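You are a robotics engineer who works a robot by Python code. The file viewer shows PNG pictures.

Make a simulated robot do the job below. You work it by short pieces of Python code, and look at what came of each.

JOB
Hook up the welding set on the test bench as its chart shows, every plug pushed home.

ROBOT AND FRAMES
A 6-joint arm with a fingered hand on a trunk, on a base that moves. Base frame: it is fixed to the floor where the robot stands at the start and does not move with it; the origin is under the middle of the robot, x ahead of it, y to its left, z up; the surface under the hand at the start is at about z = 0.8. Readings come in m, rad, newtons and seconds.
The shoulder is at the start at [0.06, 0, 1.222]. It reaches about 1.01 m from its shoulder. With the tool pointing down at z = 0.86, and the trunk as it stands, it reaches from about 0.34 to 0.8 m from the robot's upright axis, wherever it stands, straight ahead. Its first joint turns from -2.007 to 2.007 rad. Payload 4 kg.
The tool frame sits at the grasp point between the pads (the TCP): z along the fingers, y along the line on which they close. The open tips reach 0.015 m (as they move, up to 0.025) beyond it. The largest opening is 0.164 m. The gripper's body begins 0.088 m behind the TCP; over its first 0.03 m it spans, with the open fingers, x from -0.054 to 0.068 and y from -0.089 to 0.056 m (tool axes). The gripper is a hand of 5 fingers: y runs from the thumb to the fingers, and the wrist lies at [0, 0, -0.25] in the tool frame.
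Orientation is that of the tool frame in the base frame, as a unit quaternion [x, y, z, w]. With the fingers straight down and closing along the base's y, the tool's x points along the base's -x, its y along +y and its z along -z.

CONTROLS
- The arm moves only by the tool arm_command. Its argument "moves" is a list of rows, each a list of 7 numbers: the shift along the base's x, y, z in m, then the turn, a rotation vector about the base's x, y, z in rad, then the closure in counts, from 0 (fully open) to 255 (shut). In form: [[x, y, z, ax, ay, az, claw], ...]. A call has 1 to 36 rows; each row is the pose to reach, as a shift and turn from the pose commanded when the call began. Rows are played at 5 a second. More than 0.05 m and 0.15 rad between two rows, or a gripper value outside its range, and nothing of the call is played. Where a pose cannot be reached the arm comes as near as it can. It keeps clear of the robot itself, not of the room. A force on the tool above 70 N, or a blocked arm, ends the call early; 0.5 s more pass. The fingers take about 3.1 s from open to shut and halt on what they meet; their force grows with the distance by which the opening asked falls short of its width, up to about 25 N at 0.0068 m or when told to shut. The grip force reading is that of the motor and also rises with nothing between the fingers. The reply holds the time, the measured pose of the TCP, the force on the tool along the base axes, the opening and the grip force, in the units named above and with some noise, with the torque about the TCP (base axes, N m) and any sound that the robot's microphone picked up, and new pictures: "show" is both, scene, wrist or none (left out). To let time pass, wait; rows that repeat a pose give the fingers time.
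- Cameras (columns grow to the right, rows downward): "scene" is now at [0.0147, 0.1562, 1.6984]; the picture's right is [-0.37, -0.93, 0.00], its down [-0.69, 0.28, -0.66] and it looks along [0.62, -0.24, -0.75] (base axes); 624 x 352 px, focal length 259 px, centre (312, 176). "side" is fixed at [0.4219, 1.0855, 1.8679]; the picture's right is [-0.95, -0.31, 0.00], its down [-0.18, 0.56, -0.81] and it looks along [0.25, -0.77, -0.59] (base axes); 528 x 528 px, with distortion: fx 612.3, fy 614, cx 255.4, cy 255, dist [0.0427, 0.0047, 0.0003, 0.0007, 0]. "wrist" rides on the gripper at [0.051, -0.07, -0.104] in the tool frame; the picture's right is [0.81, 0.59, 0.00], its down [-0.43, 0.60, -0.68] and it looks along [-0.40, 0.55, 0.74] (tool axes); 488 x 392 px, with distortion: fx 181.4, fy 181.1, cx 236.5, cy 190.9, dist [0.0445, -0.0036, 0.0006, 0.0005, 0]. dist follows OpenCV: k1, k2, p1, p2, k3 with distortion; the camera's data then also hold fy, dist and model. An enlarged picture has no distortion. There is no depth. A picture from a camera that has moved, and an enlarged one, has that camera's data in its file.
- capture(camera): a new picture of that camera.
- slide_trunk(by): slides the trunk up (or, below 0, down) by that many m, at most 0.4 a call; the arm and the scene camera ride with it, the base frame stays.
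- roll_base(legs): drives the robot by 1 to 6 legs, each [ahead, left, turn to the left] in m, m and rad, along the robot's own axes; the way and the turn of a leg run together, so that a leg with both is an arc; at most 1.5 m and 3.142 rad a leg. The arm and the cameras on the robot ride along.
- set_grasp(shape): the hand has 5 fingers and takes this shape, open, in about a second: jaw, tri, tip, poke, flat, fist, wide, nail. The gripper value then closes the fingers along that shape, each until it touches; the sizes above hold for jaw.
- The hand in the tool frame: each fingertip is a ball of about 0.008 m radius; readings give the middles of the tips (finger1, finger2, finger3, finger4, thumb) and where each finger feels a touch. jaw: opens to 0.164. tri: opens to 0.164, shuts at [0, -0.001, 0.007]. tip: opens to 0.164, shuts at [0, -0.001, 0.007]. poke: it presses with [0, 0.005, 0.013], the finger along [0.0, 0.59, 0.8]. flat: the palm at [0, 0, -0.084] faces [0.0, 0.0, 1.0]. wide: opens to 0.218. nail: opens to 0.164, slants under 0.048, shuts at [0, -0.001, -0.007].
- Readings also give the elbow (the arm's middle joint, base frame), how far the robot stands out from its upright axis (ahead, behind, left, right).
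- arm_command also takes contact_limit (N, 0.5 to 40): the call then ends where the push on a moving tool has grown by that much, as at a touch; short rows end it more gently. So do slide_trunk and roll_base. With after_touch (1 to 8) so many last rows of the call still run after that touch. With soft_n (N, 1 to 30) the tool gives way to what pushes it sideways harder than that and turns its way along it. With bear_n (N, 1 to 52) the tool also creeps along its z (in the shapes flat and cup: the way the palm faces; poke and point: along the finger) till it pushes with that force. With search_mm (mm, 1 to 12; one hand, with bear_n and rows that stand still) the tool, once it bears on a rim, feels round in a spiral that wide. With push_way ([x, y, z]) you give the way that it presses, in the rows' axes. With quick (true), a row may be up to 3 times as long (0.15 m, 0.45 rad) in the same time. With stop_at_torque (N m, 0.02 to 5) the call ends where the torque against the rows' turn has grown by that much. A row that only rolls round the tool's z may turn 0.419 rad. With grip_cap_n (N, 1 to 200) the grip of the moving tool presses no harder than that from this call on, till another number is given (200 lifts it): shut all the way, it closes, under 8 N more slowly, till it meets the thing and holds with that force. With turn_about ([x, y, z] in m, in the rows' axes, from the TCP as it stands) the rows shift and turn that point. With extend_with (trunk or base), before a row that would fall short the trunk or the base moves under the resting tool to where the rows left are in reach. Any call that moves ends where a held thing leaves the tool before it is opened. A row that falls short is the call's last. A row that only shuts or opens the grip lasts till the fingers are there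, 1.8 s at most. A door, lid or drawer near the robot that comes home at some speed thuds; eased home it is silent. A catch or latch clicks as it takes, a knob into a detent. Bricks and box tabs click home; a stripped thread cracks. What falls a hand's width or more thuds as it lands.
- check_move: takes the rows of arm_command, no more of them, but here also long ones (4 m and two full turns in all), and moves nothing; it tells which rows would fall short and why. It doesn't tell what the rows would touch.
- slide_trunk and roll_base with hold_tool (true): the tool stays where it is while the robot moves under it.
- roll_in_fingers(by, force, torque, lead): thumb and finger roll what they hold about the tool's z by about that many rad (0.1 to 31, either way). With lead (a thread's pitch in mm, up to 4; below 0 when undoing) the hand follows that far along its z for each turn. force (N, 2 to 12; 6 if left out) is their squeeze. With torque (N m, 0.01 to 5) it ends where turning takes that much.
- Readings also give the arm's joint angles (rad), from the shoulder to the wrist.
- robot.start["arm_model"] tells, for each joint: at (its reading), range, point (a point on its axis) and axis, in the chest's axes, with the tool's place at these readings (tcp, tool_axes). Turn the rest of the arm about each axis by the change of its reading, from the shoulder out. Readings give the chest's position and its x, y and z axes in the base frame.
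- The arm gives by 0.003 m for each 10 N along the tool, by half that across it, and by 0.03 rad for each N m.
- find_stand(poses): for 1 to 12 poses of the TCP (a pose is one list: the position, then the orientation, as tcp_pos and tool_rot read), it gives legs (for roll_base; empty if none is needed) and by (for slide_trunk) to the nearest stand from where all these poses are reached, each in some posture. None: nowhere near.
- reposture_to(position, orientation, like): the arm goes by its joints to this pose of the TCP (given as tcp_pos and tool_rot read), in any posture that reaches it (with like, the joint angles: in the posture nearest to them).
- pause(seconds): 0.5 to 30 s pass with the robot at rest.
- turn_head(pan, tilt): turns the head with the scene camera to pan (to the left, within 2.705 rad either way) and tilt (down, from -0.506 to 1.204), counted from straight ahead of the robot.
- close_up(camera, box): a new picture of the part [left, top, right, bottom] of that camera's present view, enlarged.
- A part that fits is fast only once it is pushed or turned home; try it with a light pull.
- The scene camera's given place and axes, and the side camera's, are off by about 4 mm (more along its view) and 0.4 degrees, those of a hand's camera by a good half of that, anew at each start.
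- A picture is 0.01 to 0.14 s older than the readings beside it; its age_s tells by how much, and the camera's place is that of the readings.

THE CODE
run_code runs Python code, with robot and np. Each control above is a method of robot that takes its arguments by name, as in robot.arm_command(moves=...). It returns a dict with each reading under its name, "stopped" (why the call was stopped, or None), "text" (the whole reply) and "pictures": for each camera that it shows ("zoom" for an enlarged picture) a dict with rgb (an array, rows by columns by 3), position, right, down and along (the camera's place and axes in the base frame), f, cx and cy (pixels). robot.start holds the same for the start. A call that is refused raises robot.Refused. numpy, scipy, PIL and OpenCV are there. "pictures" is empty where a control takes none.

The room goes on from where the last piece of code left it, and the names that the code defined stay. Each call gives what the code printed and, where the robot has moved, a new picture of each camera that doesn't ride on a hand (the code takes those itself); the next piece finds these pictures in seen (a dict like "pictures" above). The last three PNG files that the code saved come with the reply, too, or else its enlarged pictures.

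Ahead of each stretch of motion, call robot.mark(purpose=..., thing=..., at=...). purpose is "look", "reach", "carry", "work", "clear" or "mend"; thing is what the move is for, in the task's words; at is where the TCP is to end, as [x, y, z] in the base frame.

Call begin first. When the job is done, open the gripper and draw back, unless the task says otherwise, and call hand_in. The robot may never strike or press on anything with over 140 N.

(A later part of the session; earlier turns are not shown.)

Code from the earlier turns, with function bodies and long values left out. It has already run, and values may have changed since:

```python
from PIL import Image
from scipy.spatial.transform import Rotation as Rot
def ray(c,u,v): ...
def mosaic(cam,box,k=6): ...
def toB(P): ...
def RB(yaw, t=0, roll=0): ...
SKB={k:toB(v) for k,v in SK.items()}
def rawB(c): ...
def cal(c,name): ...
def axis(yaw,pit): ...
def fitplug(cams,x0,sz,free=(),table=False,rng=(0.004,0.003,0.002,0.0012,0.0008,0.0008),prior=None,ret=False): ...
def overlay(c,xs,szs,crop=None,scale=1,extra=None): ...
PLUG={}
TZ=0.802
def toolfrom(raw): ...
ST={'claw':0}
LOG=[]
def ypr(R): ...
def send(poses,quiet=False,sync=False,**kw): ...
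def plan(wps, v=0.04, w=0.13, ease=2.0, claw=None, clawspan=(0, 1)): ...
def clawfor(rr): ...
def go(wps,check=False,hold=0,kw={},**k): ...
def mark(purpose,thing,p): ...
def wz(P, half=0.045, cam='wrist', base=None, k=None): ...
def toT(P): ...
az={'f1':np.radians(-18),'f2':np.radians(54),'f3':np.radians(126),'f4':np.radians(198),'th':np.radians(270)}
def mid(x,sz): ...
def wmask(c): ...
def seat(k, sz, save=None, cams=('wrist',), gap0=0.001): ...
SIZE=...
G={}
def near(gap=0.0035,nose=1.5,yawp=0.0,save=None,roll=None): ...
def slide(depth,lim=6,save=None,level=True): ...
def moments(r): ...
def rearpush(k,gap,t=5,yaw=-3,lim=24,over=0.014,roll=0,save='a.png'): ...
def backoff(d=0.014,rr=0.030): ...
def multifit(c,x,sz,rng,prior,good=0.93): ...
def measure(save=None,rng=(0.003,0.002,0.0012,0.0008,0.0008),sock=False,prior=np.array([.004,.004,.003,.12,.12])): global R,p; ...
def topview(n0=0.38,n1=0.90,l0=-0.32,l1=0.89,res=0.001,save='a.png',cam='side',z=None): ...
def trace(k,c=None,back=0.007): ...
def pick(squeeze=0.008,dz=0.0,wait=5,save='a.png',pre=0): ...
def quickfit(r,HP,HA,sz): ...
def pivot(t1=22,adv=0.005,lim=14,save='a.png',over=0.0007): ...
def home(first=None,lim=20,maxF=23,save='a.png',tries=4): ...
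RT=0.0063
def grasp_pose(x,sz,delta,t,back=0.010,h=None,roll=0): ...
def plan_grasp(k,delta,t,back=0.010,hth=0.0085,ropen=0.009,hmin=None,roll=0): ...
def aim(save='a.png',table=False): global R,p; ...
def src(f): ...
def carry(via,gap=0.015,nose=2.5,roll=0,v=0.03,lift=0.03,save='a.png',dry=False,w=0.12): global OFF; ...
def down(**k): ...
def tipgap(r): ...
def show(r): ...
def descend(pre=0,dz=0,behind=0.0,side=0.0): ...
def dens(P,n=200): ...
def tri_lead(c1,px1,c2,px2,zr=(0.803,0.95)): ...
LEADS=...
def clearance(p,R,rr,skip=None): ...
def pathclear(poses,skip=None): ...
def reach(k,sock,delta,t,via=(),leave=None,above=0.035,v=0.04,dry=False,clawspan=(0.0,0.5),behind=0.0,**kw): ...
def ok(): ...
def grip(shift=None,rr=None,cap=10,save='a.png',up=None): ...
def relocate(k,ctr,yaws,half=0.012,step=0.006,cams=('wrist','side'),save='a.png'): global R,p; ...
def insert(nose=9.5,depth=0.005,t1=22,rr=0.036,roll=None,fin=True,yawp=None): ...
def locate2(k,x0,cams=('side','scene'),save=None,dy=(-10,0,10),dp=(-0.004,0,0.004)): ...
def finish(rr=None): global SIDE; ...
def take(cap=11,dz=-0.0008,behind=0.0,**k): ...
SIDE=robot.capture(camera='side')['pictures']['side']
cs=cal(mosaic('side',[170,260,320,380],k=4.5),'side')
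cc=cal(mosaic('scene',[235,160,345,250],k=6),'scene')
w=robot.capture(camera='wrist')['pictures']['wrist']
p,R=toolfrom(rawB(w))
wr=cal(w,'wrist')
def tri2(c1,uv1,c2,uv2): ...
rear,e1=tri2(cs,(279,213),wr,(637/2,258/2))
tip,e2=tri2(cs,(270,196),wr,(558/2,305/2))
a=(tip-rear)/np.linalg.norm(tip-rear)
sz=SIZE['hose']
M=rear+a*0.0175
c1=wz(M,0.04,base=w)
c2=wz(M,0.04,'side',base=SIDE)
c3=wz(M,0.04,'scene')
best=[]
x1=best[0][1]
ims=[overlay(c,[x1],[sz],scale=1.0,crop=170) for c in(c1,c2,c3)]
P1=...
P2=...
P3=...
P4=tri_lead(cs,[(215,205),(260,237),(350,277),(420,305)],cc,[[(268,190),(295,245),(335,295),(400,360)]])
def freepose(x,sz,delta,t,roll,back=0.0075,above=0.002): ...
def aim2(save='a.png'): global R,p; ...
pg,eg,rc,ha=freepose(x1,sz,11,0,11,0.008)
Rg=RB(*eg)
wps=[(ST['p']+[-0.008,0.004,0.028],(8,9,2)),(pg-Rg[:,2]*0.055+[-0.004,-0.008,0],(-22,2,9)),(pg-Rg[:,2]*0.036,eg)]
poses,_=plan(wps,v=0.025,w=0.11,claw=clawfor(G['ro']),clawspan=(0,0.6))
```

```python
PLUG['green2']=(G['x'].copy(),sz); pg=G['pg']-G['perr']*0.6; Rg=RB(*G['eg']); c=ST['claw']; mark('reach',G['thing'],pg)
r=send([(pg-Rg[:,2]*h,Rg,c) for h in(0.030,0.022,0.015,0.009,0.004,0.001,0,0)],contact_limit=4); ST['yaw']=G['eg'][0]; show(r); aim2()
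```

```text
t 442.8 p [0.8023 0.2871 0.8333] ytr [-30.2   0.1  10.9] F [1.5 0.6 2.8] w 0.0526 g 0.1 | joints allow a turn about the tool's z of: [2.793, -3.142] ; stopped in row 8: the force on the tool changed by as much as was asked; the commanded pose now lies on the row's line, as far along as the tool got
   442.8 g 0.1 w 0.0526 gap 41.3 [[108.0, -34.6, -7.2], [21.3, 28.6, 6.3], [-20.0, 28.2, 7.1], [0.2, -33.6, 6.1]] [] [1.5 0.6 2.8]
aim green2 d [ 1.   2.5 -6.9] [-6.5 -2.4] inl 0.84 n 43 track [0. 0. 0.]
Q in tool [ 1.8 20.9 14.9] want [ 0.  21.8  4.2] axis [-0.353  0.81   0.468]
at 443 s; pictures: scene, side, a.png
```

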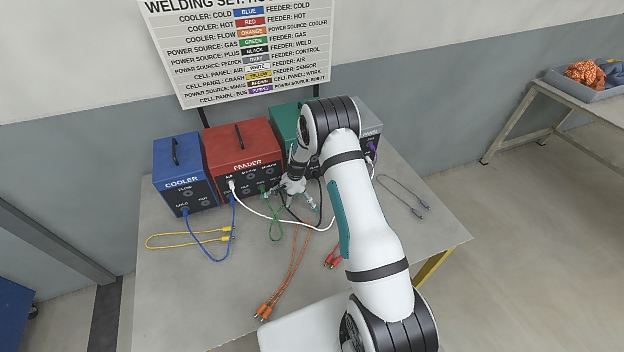

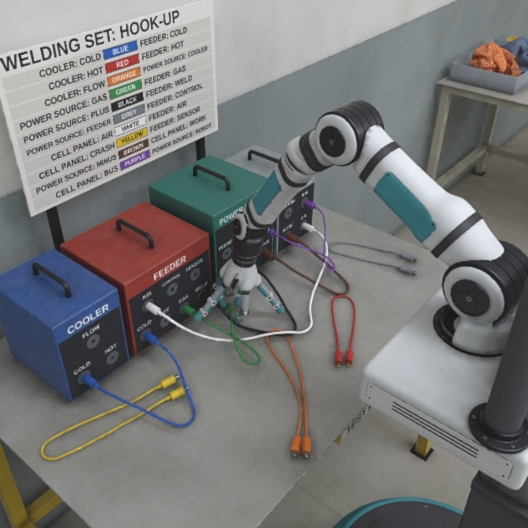

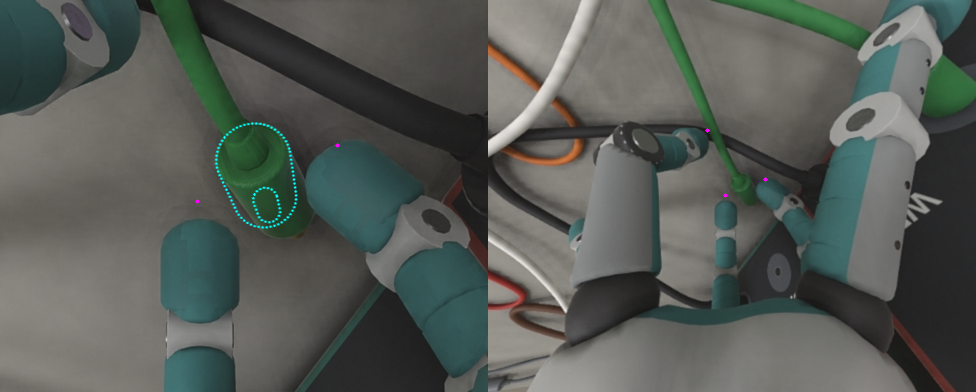

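```python
def refit(k,x,pitches,yaws=(0,),pivot_tip=True,cams=('wrist',),save='a.png',offs=((0,0),)):
    global p,R
    sz=PLUG[k][1]; w=robot.capture(camera='wrist')['pictures']['wrist']; p,R=toolfrom(rawB(w)); M=mid(x,sz); cl=[]
    for nm in cams:
        c=wz(M,0.045,base=w) if nm=='wrist' else wz(M,0.045,nm)
        if nm=='wrist': c['mask']=wmask(c)
        cl.append(c)
    best=[]
    for pt in pitches:
      for dy in yaws:
        for o in offs:
            yw=x[3]+np.radians(dy); pr=np.radians(pt); zf=TZ+max(sz[0]*np.cos(pr),sz[2]*np.cos(pr)-sz[3]*np.sin(pr))
            try: x1,_,inf=fitplug(cl[:1],np.r_[x[0]+o[0],x[1]+o[1],zf,yw,pr],sz,rng=(0.004,0.003,0.002,0.001,0.001),prior=np.array([.006,.006,.0015,.2,.2]))
            except Exception: continue
            if inf['n']: best.append((inf['inl']**2*inf['n'],x1,inf['inl']))
    best.sort(key=lambda t:-t[0])
    for b in best[:3]: print(round(b[0]),round(b[2],2),b[1][:3],np.degrees(b[1][3:]))
    x1=best[0][1]; Image.fromarray(np.hstack([overlay(c,[x1],[sz],scale=1.3,crop=170) for c in cl])).save(save); PLUG[k]=(x1,sz); return x1
x2=refit('green2',PLUG['green2'][0],(-28,-22,-15,-8),yaws=(-8,0,8),offs=((0,0),(0.004,0.002)),cams=('wrist','side','scene')); aim2(None); print(p,ypr(R),G['pg'],G['eg'])
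```

```text
68 0.99 [0.8428 0.2655 0.8096] [-39.9832 -20.2638]
66 0.99 [0.8428 0.2655 0.8095] [-39.8553 -20.1671]
65 0.97 [0.8428 0.2655 0.8095] [-39.9096 -20.1512]
aim green2 d [-0.1  0.  -0. ] [-0.1 -0.1] inl 0.99 n 68 track [0. 0. 0.]
Q in tool [ 2.4 21.2 14.7] want [ 0.  21.7  4.2] axis [-0.224  0.923  0.311]
[0.8024 0.288  0.8329] [-30.1802   0.0506  10.9504] [0.804  0.2916 0.8232] (np.float64(-29.072163816853312), 0, 11)
at 443 s; pictures: a.png
```

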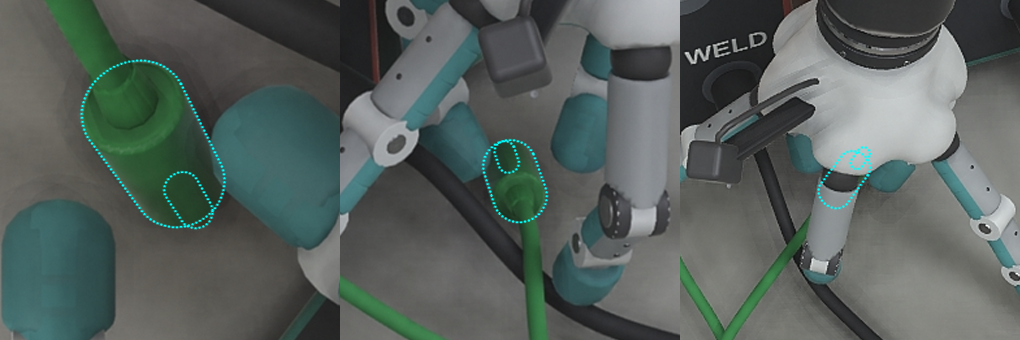

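```python
c=ST['claw']; p0=ST['p'].copy()
for dl in(0,-0.012,-0.018,-0.025):
  for yw in(-30,-24):
    for rl in(11,14):
        Q=p0+ST['R']@np.array([0,0.0217,0.005])+[-0.003,dl,-0.002]; Rg=RB(yw,0,rl); print(dl,yw,rl,pathclear([(Q-Rg@np.array([0,0.0217,0.005]),Rg,c)]))
```

```text
0 -30 11 {'table': (9, 0), 'unit': (17, 0), 'plugs': (5, 0), 'white': (40, 0), 'black': (-8, 0), 'green': (3, 0), 'green2': (9, 0)}
0 -30 14 {'table': (3, 0), 'unit': (19, 0), 'plugs': (8, 0), 'white': (39, 0), 'black': (-9, 0), 'green': (6, 0), 'green2': (9, 0)}
0 -24 11 {'table': (9, 0), 'unit': (18, 0), 'plugs': (4, 0), 'white': (40, 0), 'black': (-10, 0), 'green': (4, 0), 'green2': (8, 0)}
0 -24 14 {'table': (3, 0), 'unit': (20, 0), 'plugs': (6, 0), 'white': (40, 0), 'black': (-10, 0), 'green': (7, 0), 'green2': (8, 0)}
-0.012 -30 11 {'table': (9, 0), 'unit': (19, 0), 'plugs': (0, 0), 'black': (-6, 0), 'green': (-4, 0), 'green2': (7, 0)}
-0.012 -30 14 {'table': (3, 0), 'unit': (19, 0), 'plugs': (3, 0), 'black': (-5, 0), 'green': (0, 0), 'green2': (7, 0)}
-0.012 -24 11 {'table': (9, 0), 'unit': (19, 0), 'plugs': (12, 0), 'black': (-8, 0), 'green': (-3, 0), 'green2': (5, 0)}
-0.012 -24 14 {'table': (3, 0), 'unit': (21, 0), 'plugs': (14, 0), 'black': (-10, 0), 'green': (0, 0), 'green2': (5, 0)}
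-0.018 -30 11 {'table': (9, 0), 'unit': (17, 0), 'plugs': (-1, 0), 'black': (-5, 0), 'green': (-7, 0), 'green2': (9, 0)}
-0.018 -30 14 {'table': (3, 0), 'unit': (19, 0), 'plugs': (3, 0), 'black': (-9, 0), 'green': (-1, 0), 'green2': (9, 0)}
-0.018 -24 11 {'table': (9, 0), 'unit': (19, 0), 'plugs': (12, 0), 'black': (-6, 0), 'green': (-6, 0), 'green2': (7, 0)}
-0.018 -24 14 {'table': (3, 0), 'unit': (20, 0), 'plugs': (14, 0), 'black': (-9, 0), 'green': (0, 0), 'green2': (7, 0)}
-0.025 -30 11 {'table': (9, 0), 'unit': (17, 0), 'plugs': (1, 0), 'black': (-5, 0), 'green': (-3, 0), 'green2': (12, 0)}
-0.025 -30 14 {'table': (3, 0), 'unit': (19, 0), 'plugs': (5, 0), 'black': (-8, 0), 'green': (2, 0), 'green2': (12, 0)}
-0.025 -24 11 {'table': (9, 0), 'unit': (18, 0), 'plugs': (12, 0), 'black': (-1, 0), 'green': (-3, 0), 'green2': (10, 0)}
-0.025 -24 14 {'table': (3, 0), 'unit': (20, 0), 'plugs': (15, 0), 'black': (-4, 0), 'green': (2, 0), 'green2': (10, 0)}
at 443 s; pictures: none, as the robot has not moved
```

```python
T=[];F=[]
for i in range(3):
    r=robot.pause(seconds=0.5); F.append(toB(r['wrist_force'])); T.append(toB(r['wrist_torque']))
print(np.round(F,2),np.round(T,3)); print(np.round(toB(LOG[-1]['wrist_torque']),3))
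print([np.round(p+R@np.array(t),3).tolist() for t in r['fingertips']])
cs=cal(mosaic('side',[180,265,310,360],k=5),'side'); cc=cal(mosaic('scene',[250,165,345,235],k=6),'scene')
h=min(cs['rgb'].shape[0],cc['rgb'].shape[0]); Image.fromarray(np.hstack([cs['rgb'][:h],cc['rgb'][:h]])).save('a.png')
```

```text
[[ 2.23 -0.71  2.7 ]
 [ 1.19 -0.27  3.9 ]
 [ 1.3  -0.55  3.9 ]] [[ 0.089  0.047 -0.04 ]
 [ 0.091  0.069 -0.01 ]
 [ 0.07   0.039 -0.07 ]]
[ 0.072  0.062 -0.05 ]
[[0.825, 0.396, 0.86], [0.838, 0.293, 0.831], [0.818, 0.258, 0.822], [0.714, 0.209, 0.823], [0.774, 0.307, 0.825]]
at 445 s; pictures: scene, side, a.png
```

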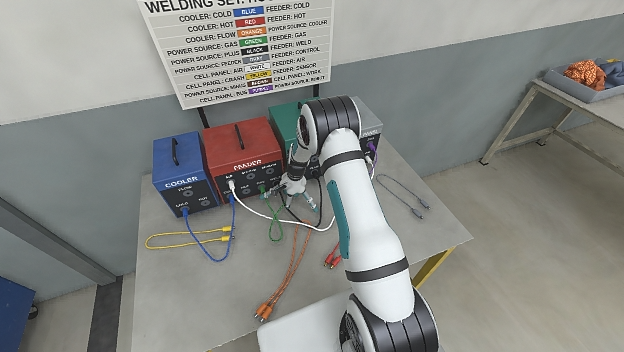

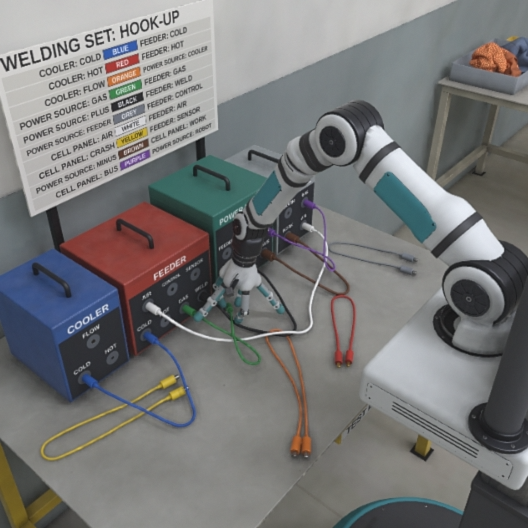

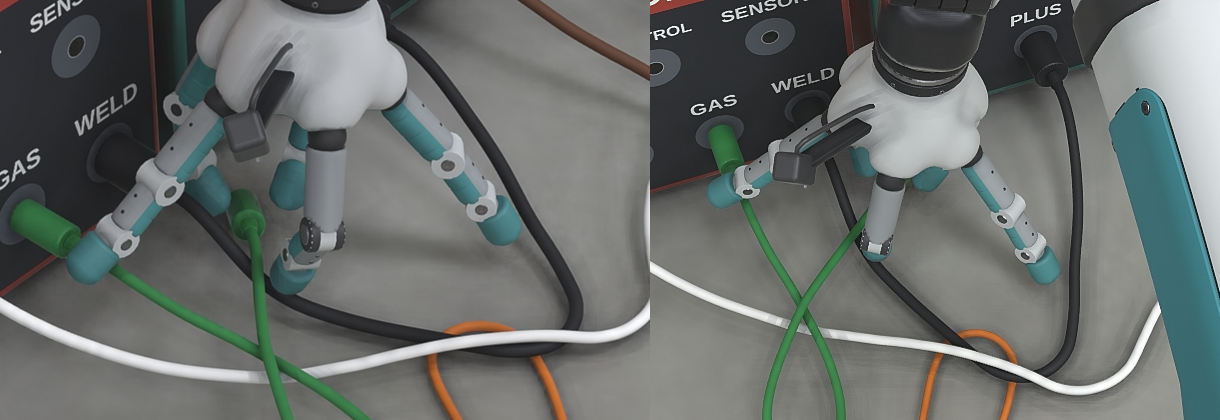

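```python
x2=G['x'].copy(); PLUG['green2']=(x2,sz)
for t in(-7,-10,-12):
  for dl in(8,11):
    for rl in(11,):
        pg,eg,rc,ha=freepose(x2,sz,dl,t,rl,0.008,0.002); Rg=RB(*eg); print(t,dl,np.round(ha,2),'thumb',np.round(pg+Rg@np.array([0,-0.0336,0.0065]),4),'f1',np.round(pg+Rg@np.array([0.108,-0.0346,-0.007]),3),pathclear([(pg,Rg,clawfor(0.0336))]))
```

```text
-7 8 [-0.19  0.96  0.2 ] thumb [0.7764 0.3102 0.8235] f1 [0.832 0.397 0.857] {'table': (1, 0), 'unit': (7, 0), 'plugs': (1, 0), 'black': (-7, 0), 'green': (3, 0), 'green2': (2, 0)}
-7 11 [-0.24  0.95  0.19] thumb [0.7748 0.3078 0.8236] f1 [0.826 0.398 0.857] {'table': (1, 0), 'unit': (8, 0), 'plugs': (3, 0), 'black': (-9, 0), 'green': (3, 0), 'green2': (6, 0)}
-10 8 [-0.19  0.97  0.15] thumb [0.7764 0.3095 0.8264] f1 [0.832 0.396 0.86 ] {'table': (1, 0), 'unit': (5, 0), 'plugs': (3, 0), 'black': (-8, 0), 'green': (4, 0), 'green2': (2, 0)}
-10 11 [-0.24  0.96  0.14] thumb [0.7748 0.3071 0.8264] f1 [0.826 0.397 0.86 ] {'table': (1, 0), 'unit': (5, 0), 'plugs': (4, 0), 'black': (-9, 0), 'green': (4, 0), 'green2': (5, 0)}
-12 8 [-0.19  0.97  0.12] thumb [0.7765 0.3091 0.8282] f1 [0.833 0.396 0.862] {'table': (1, 0), 'unit': (4, 0), 'plugs': (4, 0), 'black': (-10, 0), 'green': (5, 0), 'green2': (1, 0)}
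-12 11 [-0.24  0.96  0.11] thumb [0.7749 0.3067 0.8283] f1 [0.827 0.396 0.862] {'table': (1, 0), 'unit': (1, 0), 'plugs': (5, 0), 'black': (-10, 0), 'green': (5, 0), 'green2': (4, 0)}
at 445 s; pictures: none, as the robot has not moved
```

```python
G.update(t=-9,delta=10.5); pg,eg,rc,ha=freepose(x2,sz,10.5,-9,11,0.008,0.002); Rg=RB(*eg); p0=ST['p'].copy(); R0=ST['R']; c=ST['claw']; th=np.array([0,-0.0336,0.0065])
T0=p0+R0@th; T1=pg+Rg@th+[-0.0005,-0.001,0.0003]; rv=Rot.from_matrix(Rg@R0.T).as_rotvec(); poses=[]
for u in(0.15,0.4,0.65,0.85,1,1):
    Rr=Rot.from_rotvec(rv*u).as_matrix()@R0; poses.append((T0+(T1-T0)*u-Rr@th,Rr,c))
mark('reach',G['thing'],pg); r=send(poses,contact_limit=4); ST['yaw']=eg[0]; show(r); aim2()
```

```text
t 446.7 p [0.8034 0.29   0.8277] ytr [-29.6  -9.1  11.1] F [ 1.5 -0.6  2.4] w 0.0524 g 0.1 | joints allow a turn about the tool's z of: [2.793, -3.142]
   446.7 g 0.1 w 0.0524 gap 41.3 [[108.0, -34.6, -7.2], [21.3, 28.6, 6.3], [-20.0, 28.2, 7.1], [-0.4, -35.3, 6.8]] [] [ 1.5 -0.6  2.4]
aim green2 d [1.9 2.1 0.8] [1.6 0.6] inl 0.98 n 81 track [-0.1  0.9 -0.1]
Q in tool [ 2.5 22.5  4.5] want [ 0.  21.6  4.2] axis [-0.208  0.966  0.155]
at 447 s; pictures: scene, side, a.png
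```

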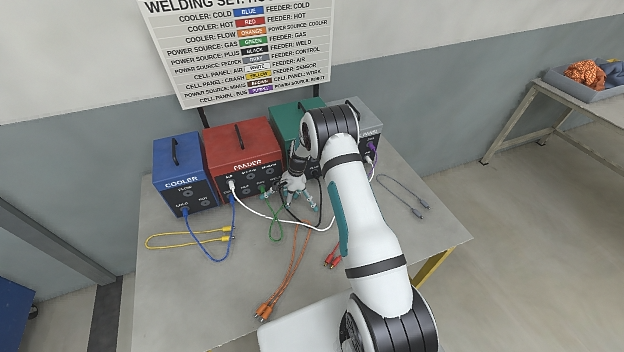

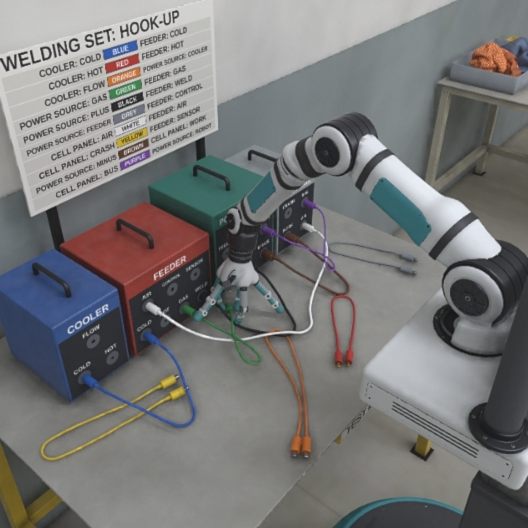

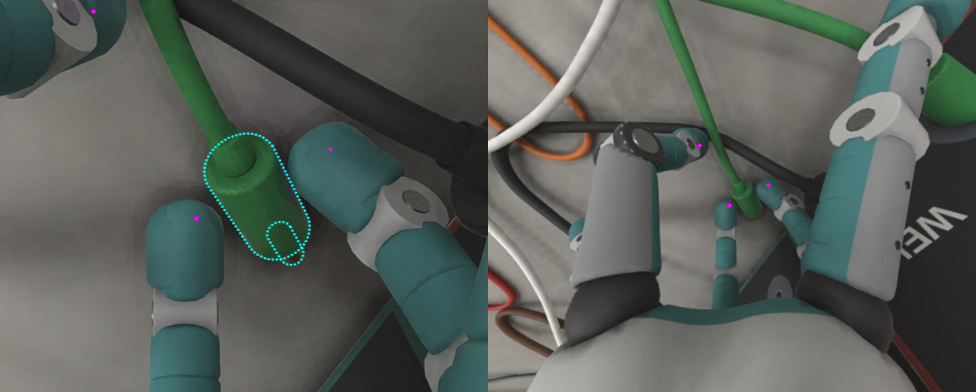

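```python
G.update(t=10,delta=12,h=0.0075)
r=grip(shift=R@np.array([0.002,0.0006,0]),cap=11,up=0.0)
print(np.round(toB(r['wrist_torque']),3))
```

```text
447.4 g 10.5 w 0.0335 gap 32.0 [[108.9, -35.5, -7.2], [16.0, 21.5, 6.8], [-15.9, 19.3, 7.3], [-0.3, -25.7, 6.8]] [0, 1, 1, 0, 0] [-2.1 -0.5  0.7]
   448.3 g 11.4 w 0.029 gap 29.2 [[102.6, -32.1, -1.3], [15.3, 14.0, 5.4], [-13.8, 11.3, 4.3], [-0.2, -13.7, 1.7]] [0, 1, 1, 0, 0] [0.8 1.1 1.7]
cap 13
   450.2 g 0.1 w 0.0264 gap 30.3 [[113.6, -36.8, -11.2], [15.3, 19.4, 7.8], [-15.0, 19.1, 7.8], [-0.5, -21.4, 6.3]] [0, 1, 1, 0, 0] [-1.9 -0.2  0.9]
   451.1 g 0.2 w 0.0268 gap 27.7 [[113.6, -36.8, -11.2], [14.0, 18.4, 7.4], [-13.7, 18.4, 6.8], [-0.9, -20.4, 7.3]] [0, 1, 1, 0, 0] [-0.3 -0.4  0.4]
hand [-3.2 43.   7.5] [-0.131  0.96   0.246] | inl 1.00 n 37 | yaw/pit [-33.  -24.1]
dq 25.6 Q [ 0.1 18.4  1.2]
axis below tips -5.9 tips from rear [ 9.1 12.6]
[-0.002 -0.022  0.05 ]
at 452 s; pictures: scene, side, a.png
```

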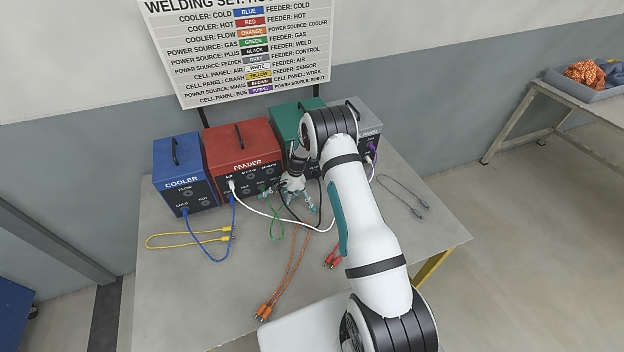

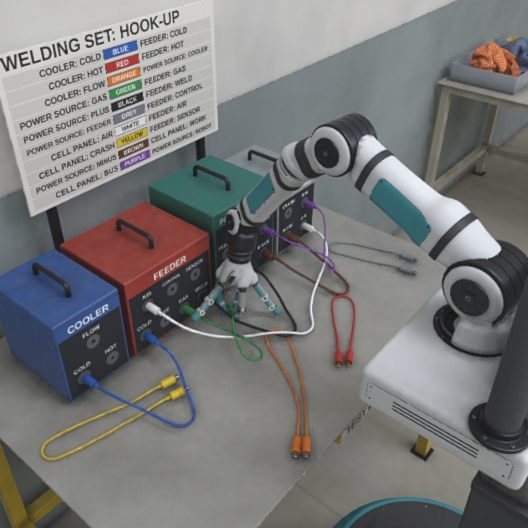

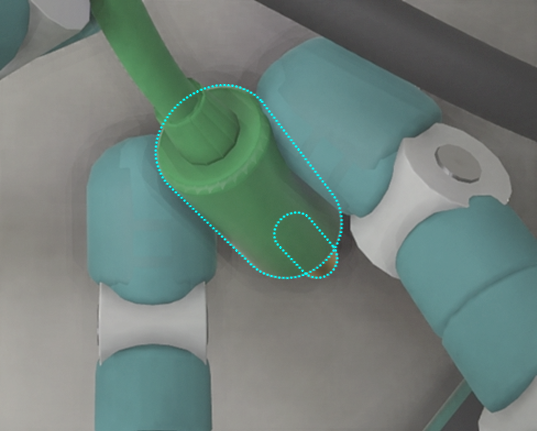

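```python
del LEADS['green2']; print(r['touch'])
VIA=[((0.797,0.283,0.853),(-26,-2,11)),((0.795,0.25,0.866),(-8,9,9))]
carry(VIA,nose=3,gap=0.012,v=0.012,w=0.07,lift=0,roll=4,dry=True)
```

```text
[None, [0.0092, 0.0172, 0.007], [-0.0091, 0.0191, 0.0071], None, None]
15 end [0.8149 0.2186 0.8503] [ 7.8 17.9  4. ] {'table': (26, 11), 'unit': (25, 11), 'plugs': (18, 0), 'brown': (23, 11), 'black': (10, 0), 'green': (21, 0)}
at 452 s; pictures: scene, side
```

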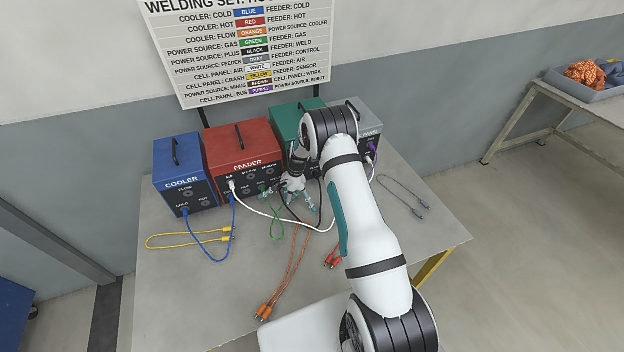

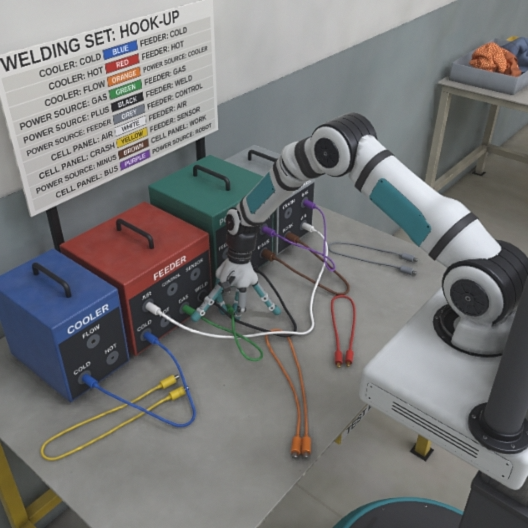

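```python
r=carry(VIA,nose=3,gap=0.012,v=0.012,w=0.07,lift=0,roll=4)
```

```text
15 end [0.8149 0.2186 0.8503] [ 7.8 17.9  4. ] {'table': (26, 11), 'unit': (25, 11), 'plugs': (18, 0), 'brown': (23, 11), 'black': (10, 0), 'green': (21, 0)}
t 455.6 p [0.8122 0.2198 0.8485] ytr [ 7.7 18.1  3.9] F [-0.   0.3 -0.6] w 0.0256 g 0.1 | touch: [-, [0.0085, 0.0171, 0.0047], [-0.0096, 0.0181, 0.0073], -, -] ; joints allow a turn about the tool's z of: [3.84, -2.094]
[[0.013, 0.0164, 0.0079], [-0.0138, 0.0176, 0.007]]
hand [-3.3 43.9  7.9] [-0.114  0.957  0.268] | inl 1.00 n 34 | yaw/pit [1.1 1.7]
OFF [0.3 0.1 0.5] sd [0.3 0.1 0.1] {'P.GAS': (91, 0.08), 'P.PLUS': (50, 0.06)}
   -> tip-S [-12.4   2.1  -2. ]
dq 28.1
at 457 s; pictures: scene, side, a.png
```

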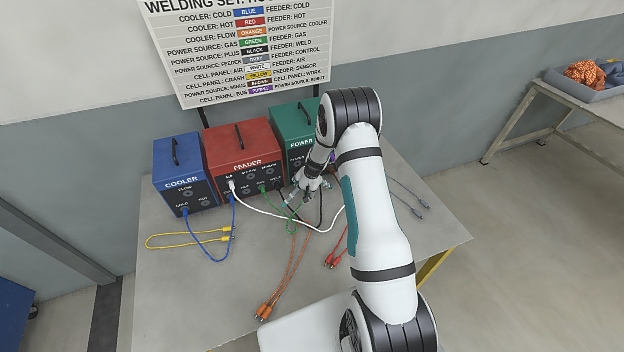

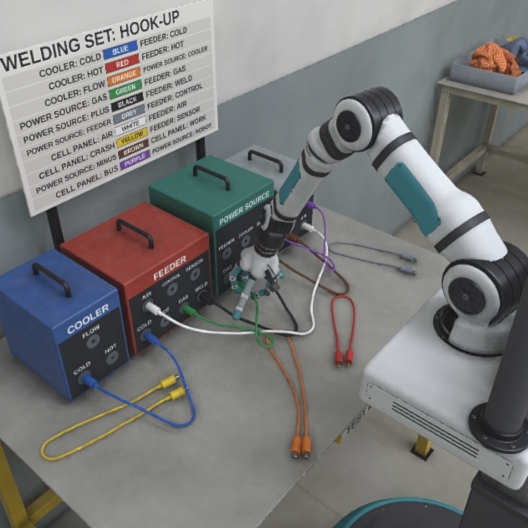

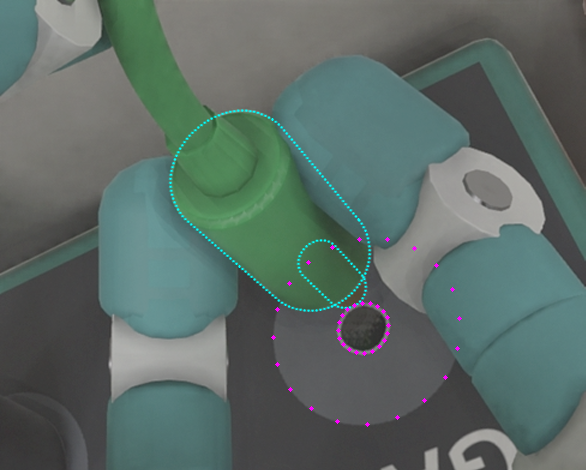

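```python
tip=near(nose=2.5,yawp=-0.5,gap=0.003,save='b.png')
if np.hypot(tip[1],tip[2])<0.003: gap=slide(0.007,level=False,lim=5,save='a.png')
```

```text
t 458.5 p [0.8232 0.2191 0.8495] ytr [ 6.5 18.6  4.1] F [-0.6 -0.  -0.4] w 0.0249 g 0.1 | joints allow a turn about the tool's z of: [3.84, -2.269]
hand [-3.7 44.5  6.5] [-0.011  0.976  0.216] | inl 0.78 n 18 | yaw/pit [5.3 6.1]
OFF [ 0.8  0.3 -0.3] sd [0.4 0.2 0.2] {'P.GAS': (33, 0.04), 'P.PLUS': (51, 0.06)}
   -> tip-S [-2.5  1.   2.4]
knuckle room 18.4
t 461.4 p [0.8328 0.2179 0.8476] ytr [ 6.5 18.6  4.1] F [0.5 0.1 0.5] w 0.0261 g 0.1 | joints allow a turn about the tool's z of: [3.665, -2.269]
[[0.0113, 0.0165, 0.0055], [-0.0126, 0.0164, 0.0052]]
OFF [-1.3  0.3  0.9] sd [0.5 0.2 0.2] {'P.GAS': (28, 0.05), 'P.PLUS': (48, 0.05)}
hand [-4.5 46.7  3.9] [-0.046  0.976  0.214] | inl 0.53 n 15 | face gap 5.5, axis at panel [-3.1  1.4] yaw/pit [3.4 6. ]
at 461 s; pictures: scene, side, b.png, a.png
```

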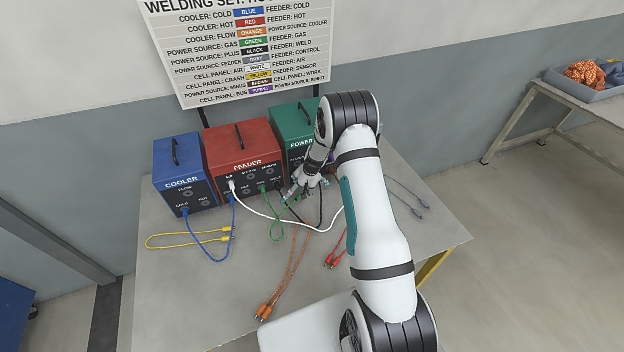

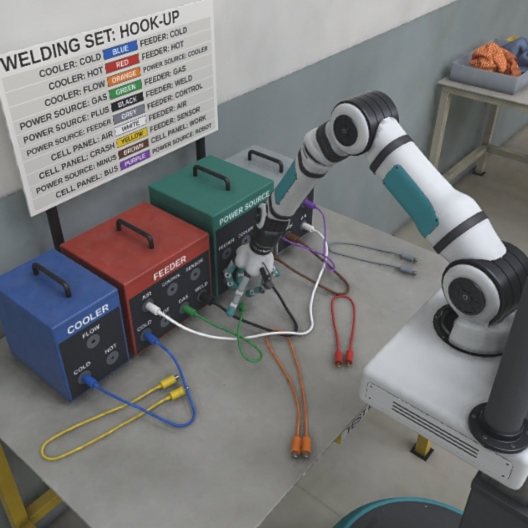

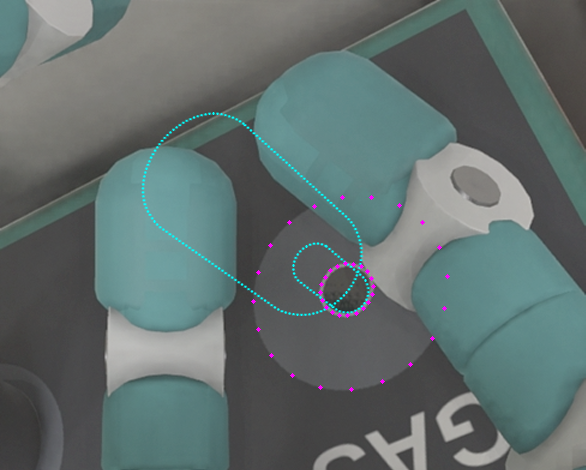

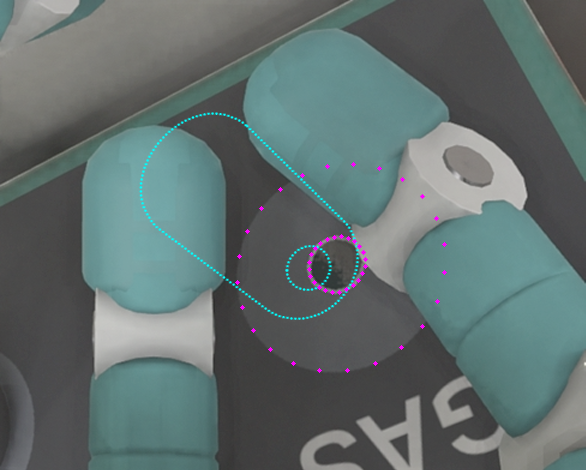

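```python
for r_ in LOG:
    if r_['time'] in(182.5,183.9,225.1,229.8,273.2,274.7,297.4,298.9,331.5,332.8,359.6,381.1,410.4,411.9,438.1,455.6,458.5,461.4,451.1,431.4):
        print(r_['time'],'F',np.round(toB(r_['wrist_force']),1),'T',np.round(toB(r_['wrist_torque']),3),[l for l in r_['text'].split('\n') if 'mean' in l],np.round(np.array(r_['fingertips'])*1000,1).tolist())
SIDE=robot.capture(camera='side')['pictures']['side']
cs=cal(mosaic('side',[170,260,320,380],k=4.5),'side'); cc=cal(mosaic('scene',[235,160,345,250],k=6),'scene'); w=robot.capture(camera='wrist')['pictures']['wrist']
h=min(cs['rgb'].shape[0],cc['rgb'].shape[0]); Image.fromarray(np.hstack([cs['rgb'][:h],cc['rgb'][:h]])).save('a.png'); Image.fromarray(w['rgb']).resize((976,784),Image.BICUBIC).save('b.png')
seat('F.GAS',SIZE['hose'],None,cams=('side',)); seat('F.WELD',SIZE['weld'],None,cams=('side',));
```

```text
182.5 F [ 1.  -1.  -0.1] T [-0.019 -0.008  0.01 ] [] [[111.9, -36.0, -10.2], [14.1, 17.7, 6.4], [-14.3, 17.3, 6.9], [-112.3, -37.1, -11.4], [-0.1, -21.1, 7.0]]
183.9 F [-0.1  1.   0. ] T [0.015 0.017 0.02 ] [] [[111.9, -36.0, -10.2], [14.1, 17.7, 6.4], [-14.3, 17.3, 6.9], [-112.3, -37.1, -11.4], [-0.1, -20.7, 5.5]]
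225.1 F [-0.7  1.5 -0.9] T [0.032 0.002 0.   ] [] [[113.4, -36.8, -11.1], [13.9, 15.6, 6.9], [-12.9, 16.5, 7.1], [-113.3, -35.9, -11.2], [0.8, -20.7, 6.8]]
229.8 F [ 0.1  0.7 -0.2] T [ 0.009  0.004 -0.06 ] [] [[113.4, -36.8, -11.1], [13.9, 15.6, 6.9], [-12.9, 16.5, 7.1], [-113.3, -35.9, -11.2], [0.8, -20.7, 6.8]]
273.2 F [ 0.2 -0.5 -0.4] T [-0.013  0.006  0.01 ] [] [[111.6, -37.0, -11.2], [13.1, 16.7, 6.0], [-14.0, 16.7, 7.4], [-109.6, -36.1, -8.6], [-0.6, -20.3, 5.9]]
274.7 F [0.2 0.8 0.9] T [-0.022  0.002  0.02 ] [] [[111.6, -37.0, -11.2], [13.5, 16.9, 7.0], [-13.7, 17.1, 7.2], [-111.1, -36.1, -8.6], [-0.6, -20.3, 5.9]]
297.4 F [-0.5  0.4 -0.8] T [-0.002 -0.022 -0.02 ] [] [[113.6, -37.6, -11.3], [13.3, 18.0, 7.3], [-13.8, 17.9, 7.0], [-112.7, -37.0, -10.4], [0.2, -22.2, 6.7]]
298.9 F [-0.8 -0.1 -0.4] T [-0.019 -0.008 -0.03 ] [] [[113.6, -37.6, -11.3], [13.3, 18.0, 7.3], [-13.8, 17.9, 7.0], [-112.7, -37.0, -10.4], [0.2, -22.2, 6.7]]
331.5 F [0.6 1.4 0.3] T [-0.011  0.028  0.01 ] [] [[113.6, -36.9, -11.1], [14.3, 18.4, 7.1], [-15.1, 17.3, 6.5], [-108.5, -35.6, -6.0], [0.1, -22.3, 7.0]]
332.8 F [-0.   0.1  0.5] T [0.02 0.03 0.02] [] [[113.6, -36.9, -11.1], [14.3, 18.4, 7.1], [-15.1, 17.3, 6.5], [-108.5, -35.6, -6.0], [-0.3, -22.0, 5.9]]
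359.6 F [ 0.4  0.6 -1.1] T [0.019 0.008 0.   ] [] [[113.5, -35.7, -10.6], [17.8, 22.5, 7.2], [-17.8, 22.0, 7.2], [-113.8, -38.1, -11.3], [-0.2, -27.1, 7.7]]
381.1 F [ 0.8  1.2 -0.8] T [ 0.02  0.03 -0.05] [] [[112.9, -35.8, -11.0], [18.1, 22.1, 6.9], [-18.1, 22.2, 7.2], [-113.7, -37.1, -11.8], [-0.4, -28.4, 5.5]]
410.4 F [-0.1 -0.4  0. ] T [-0.03  0.02  0.  ] [] [[112.0, -35.7, -7.7], [13.1, 17.0, 7.1], [-11.8, 17.8, 6.8], [-111.2, -37.3, -10.5], [0.5, -20.7, 6.5]]
411.9 F [ 0.1 -0.5 -0.1] T [0.019 0.008 0.03 ] [] [[109.9, -35.9, -8.6], [13.1, 17.0, 7.1], [-11.8, 17.8, 6.8], [-111.2, -37.3, -10.5], [0.5, -20.7, 6.5]]
431.4 F [ 0.4 -0.4  1.6] T [ 0.045 -0.003  0.01 ] ['mean force: [0.18, -0.86, 1.32]'] [[108.0, -34.6, -7.2], [13.6, 19.2, 8.1], [-14.1, 18.0, 8.3], [-113.2, -36.8, -11.4], [-0.1, -21.0, 7.0]]
438.1 F [-0.1 -0.6 -0.8] T [0.006 0.013 0.   ] [] [[108.0, -34.6, -7.2], [11.5, 16.5, 6.0], [-13.5, 17.3, 6.5], [-113.2, -36.8, -11.4], [-0.1, -21.0, 7.0]]
451.1 F [-0.3 -0.4  0.4] T [-0.002 -0.022  0.05 ] ['mean force: [-0.16, -0.12, 0.98]'] [[113.6, -36.8, -11.2], [14.0, 18.4, 7.4], [-13.7, 18.4, 6.8], [-109.4, -34.8, -7.0], [-0.9, -20.4, 7.3]]
455.6 F [-0.   0.3 -0.6] T [-0.039  0.017  0.01 ] [] [[113.6, -36.8, -11.2], [13.0, 16.4, 7.9], [-13.8, 17.6, 7.0], [-109.4, -34.8, -7.0], [0.0, -20.2, 6.6]]
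458.5 F [-0.6 -0.  -0.4] T [ 0.041  0.006 -0.03 ] [] [[113.6, -36.8, -11.2], [7.8, 17.4, 5.6], [-7.1, 18.2, 5.8], [-109.4, -34.8, -7.0], [0.1, -19.9, 5.8]]
461.4 F [0.5 0.1 0.5] T [ 0.002 -0.032  0.04 ] [] [[113.6, -36.8, -11.2], [11.3, 16.5, 5.5], [-12.6, 16.4, 5.2], [-109.4, -34.8, -7.0], [-0.1, -20.3, 6.9]]
F.GAS face-S [-0.5 -0.   0.2] [ 0.4 -0.6] inl 1.00 n 104
F.WELD face-S [-0.7  0.2 -0.2] [-0.5 -0.2] inl 0.97 n 124
at 461 s; pictures: a.png, b.png
```

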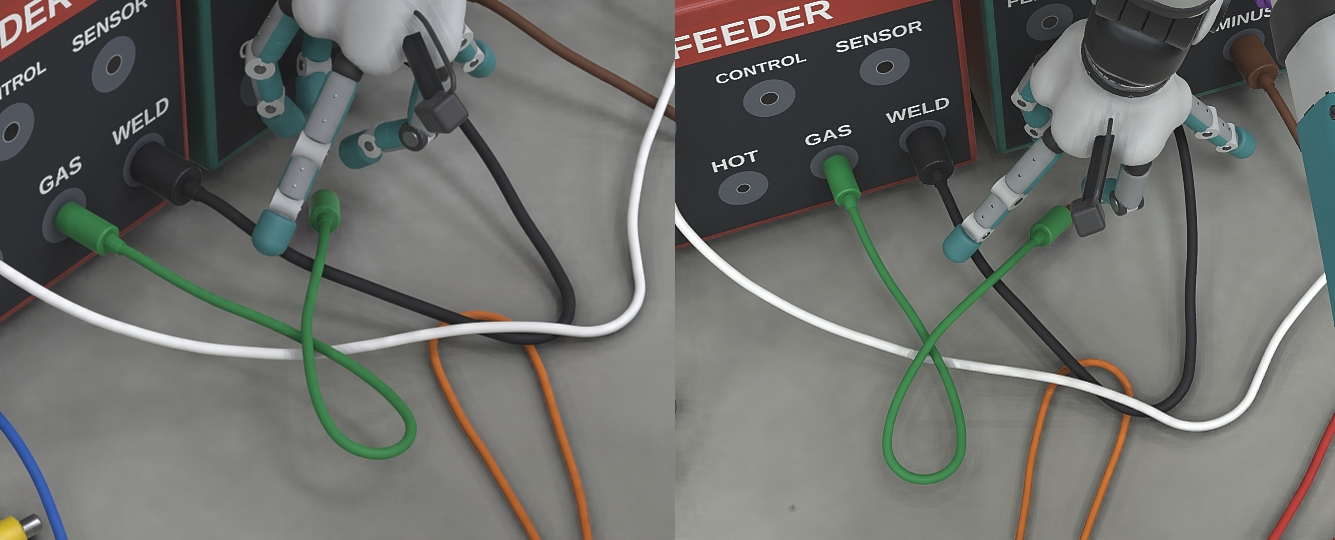

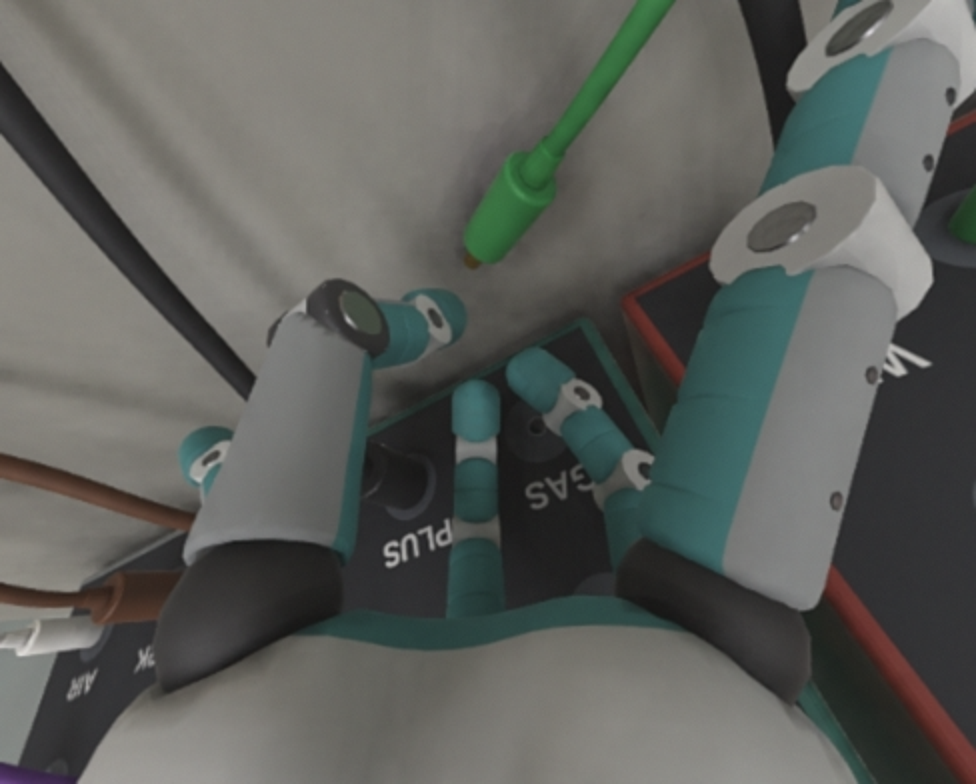

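```python
p,R=toolfrom(rawB(w)); wr=cal(w,'wrist')
rear,e1=tri2(cs,(325,219),wr,(532/2,175/2)); tip,e2=tri2(cs,(324,194),wr,(470/2,265/2)); print(rear,e1,tip,e2)
a=(tip-rear)/np.linalg.norm(tip-rear); M=rear+a*0.0175
c1=wz(M,0.04,base=w); c1['mask']=wmask(c1); c2=wz(M,0.04,'side',base=SIDE); c3=wz(M,0.04,'scene'); best=[]
for dy in(-8,0,8):
    for dp in(-8,0,8):
        yw=np.arctan2(a[1],a[0])+np.radians(dy); pt=np.arcsin(a[2])+np.radians(dp)
        x1,_,inf=fitplug([c1,c2],np.r_[M+axis(yw,pt)*0.0175,yw,pt],sz,rng=(0.004,0.003,0.002,0.001,0.001),prior=np.array([.006,.006,.006,.2,.2])); best.append((inf['inl']**2*inf['n'],x1,inf['inl']))
best.sort(key=lambda t:-t[0]); x1=best[0][1]; print(best[0][2],x1[:3],np.degrees(x1[3:])); PLUG['green2']=(x1,sz)
Image.fromarray(np.hstack([overlay(c,[x1],[sz],scale=1.0,crop=170) for c in(c1,c2,c3)])).save('a.png')
P1=tri_lead(cs,[(320,250),(311,290),(307,335),(310,385),(335,440)],cc,[[(355,245),(320,272),(280,315),(245,360),(215,420),(215,460)]]); print(np.round(P1,3))
LEADS['green2']=dens(np.r_[[x1[:3]-axis(*x1[3:])*0.04],P1[:,:3]],50)
xs=x1.copy(); xs[4]=np.radians(np.degrees(x1[4])+7)
for dl in(11,-11):
 for t in(-5,-10):
  for rl in(0,6,11):
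    pg,eg,rc,ha=freepose(xs,sz,dl,t,rl,0.008,-0.001); Rg=RB(*eg); print(dl,t,rl,np.round(ha,2),'thumb',np.round(pg+Rg@np.array([0,-0.032,0.0065]),3),pathclear([(pg,Rg,clawfor(0.032))]))
```

```text
[0.7955 0.2635 0.8244] 0.00038066275377898767 [0.8253 0.2311 0.8063] 0.0007890259156145518
0.8105263157894737 [0.8171 0.2406 0.8102] [-47.2216 -24.0168]
[[0.763 0.304 0.846 0.118]
 [0.744 0.333 0.847 0.042]
 [0.722 0.362 0.848 0.488]
 [0.694 0.39  0.849 0.418]
 [0.661 0.408 0.844 0.097]]
11 -5 0 [-0.18  0.96  0.21] thumb [0.757 0.291 0.824] {'table': (7, 0), 'unit': (27, 0), 'plugs': (3, 0), 'white': (37, 0), 'black': (-7, 0), 'green': (-2, 0), 'green2': (5, 0)}
11 -5 6 [-0.21  0.96  0.19] thumb [0.756 0.29  0.824] {'table': (5, 0), 'unit': (30, 0), 'plugs': (2, 0), 'white': (36, 0), 'black': (-6, 0), 'green': (-7, 0), 'green2': (8, 0)}
11 -5 11 [-0.23  0.96  0.17] thumb [0.756 0.29  0.824] {'table': (4, 0), 'unit': (33, 0), 'plugs': (4, 0), 'white': (35, 0), 'black': (-5, 0), 'green': (-6, 0), 'green2': (10, 0)}
11 -10 0 [-0.18  0.98  0.13] thumb [0.757 0.29  0.828] {'table': (7, 0), 'unit': (11, 0), 'plugs': (0, 0), 'black': (-3, 0), 'green': (-3, 0), 'green2': (4, 0)}
11 -10 6 [-0.21  0.97  0.1 ] thumb [0.757 0.29  0.828] {'table': (5, 0), 'unit': (27, 0), 'plugs': (0, 0), 'black': (-2, 0), 'green': (-9, 0), 'green2': (6, 0)}
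11 -10 11 [-0.23  0.97  0.09] thumb [0.756 0.289 0.828] {'table': (3, 0), 'unit': (30, 0), 'plugs': (5, 0), 'white': (39, 0), 'black': (-2, 0), 'green': (-1, 0), 'green2': (8, 0)}
-11 -5 0 [0.18 0.96 0.21] thumb [0.772 0.305 0.824] {'table': (7, 0), 'unit': (9, 0), 'plugs': (5, 0), 'white': (15, 0), 'black': (-6, 0), 'green': (16, 0), 'green2': (-4, 0)}
-11 -5 6 [0.15 0.96 0.23] thumb [0.771 0.304 0.824] {'table': (5, 0), 'unit': (11, 0), 'plugs': (1, 0), 'white': (6, 0), 'black': (-7, 0), 'green': (12, 0), 'green2': (-7, 0)}
-11 -5 11 [0.12 0.96 0.24] thumb [0.771 0.304 0.824] {'table': (4, 0), 'unit': (14, 0), 'plugs': (4, 0), 'white': (3, 0), 'black': (-7, 0), 'green': (12, 0), 'green2': (-9, 0)}
-11 -10 0 [0.18 0.98 0.13] thumb [0.772 0.304 0.828] {'table': (7, 0), 'unit': (8, 0), 'plugs': (4, 0), 'white': (20, 0), 'black': (-11, 0), 'green': (16, 0), 'green2': (-5, 0)}
-11 -10 6 [0.15 0.98 0.14] thumb [0.771 0.303 0.828] {'table': (5, 0), 'unit': (11, 0), 'plugs': (3, 0), 'white': (11, 0), 'black': (-9, 0), 'green': (14, 0), 'green2': (-8, 0)}
-11 -10 11 [0.12 0.98 0.15] thumb [0.77  0.303 0.828] {'table': (3, 0), 'unit': (14, 0), 'plugs': (8, 0), 'white': (6, 0), 'black': (-11, 0), 'green': (16, 0), 'green2': (-10, 0)}
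at 461 s; pictures: a.png
```

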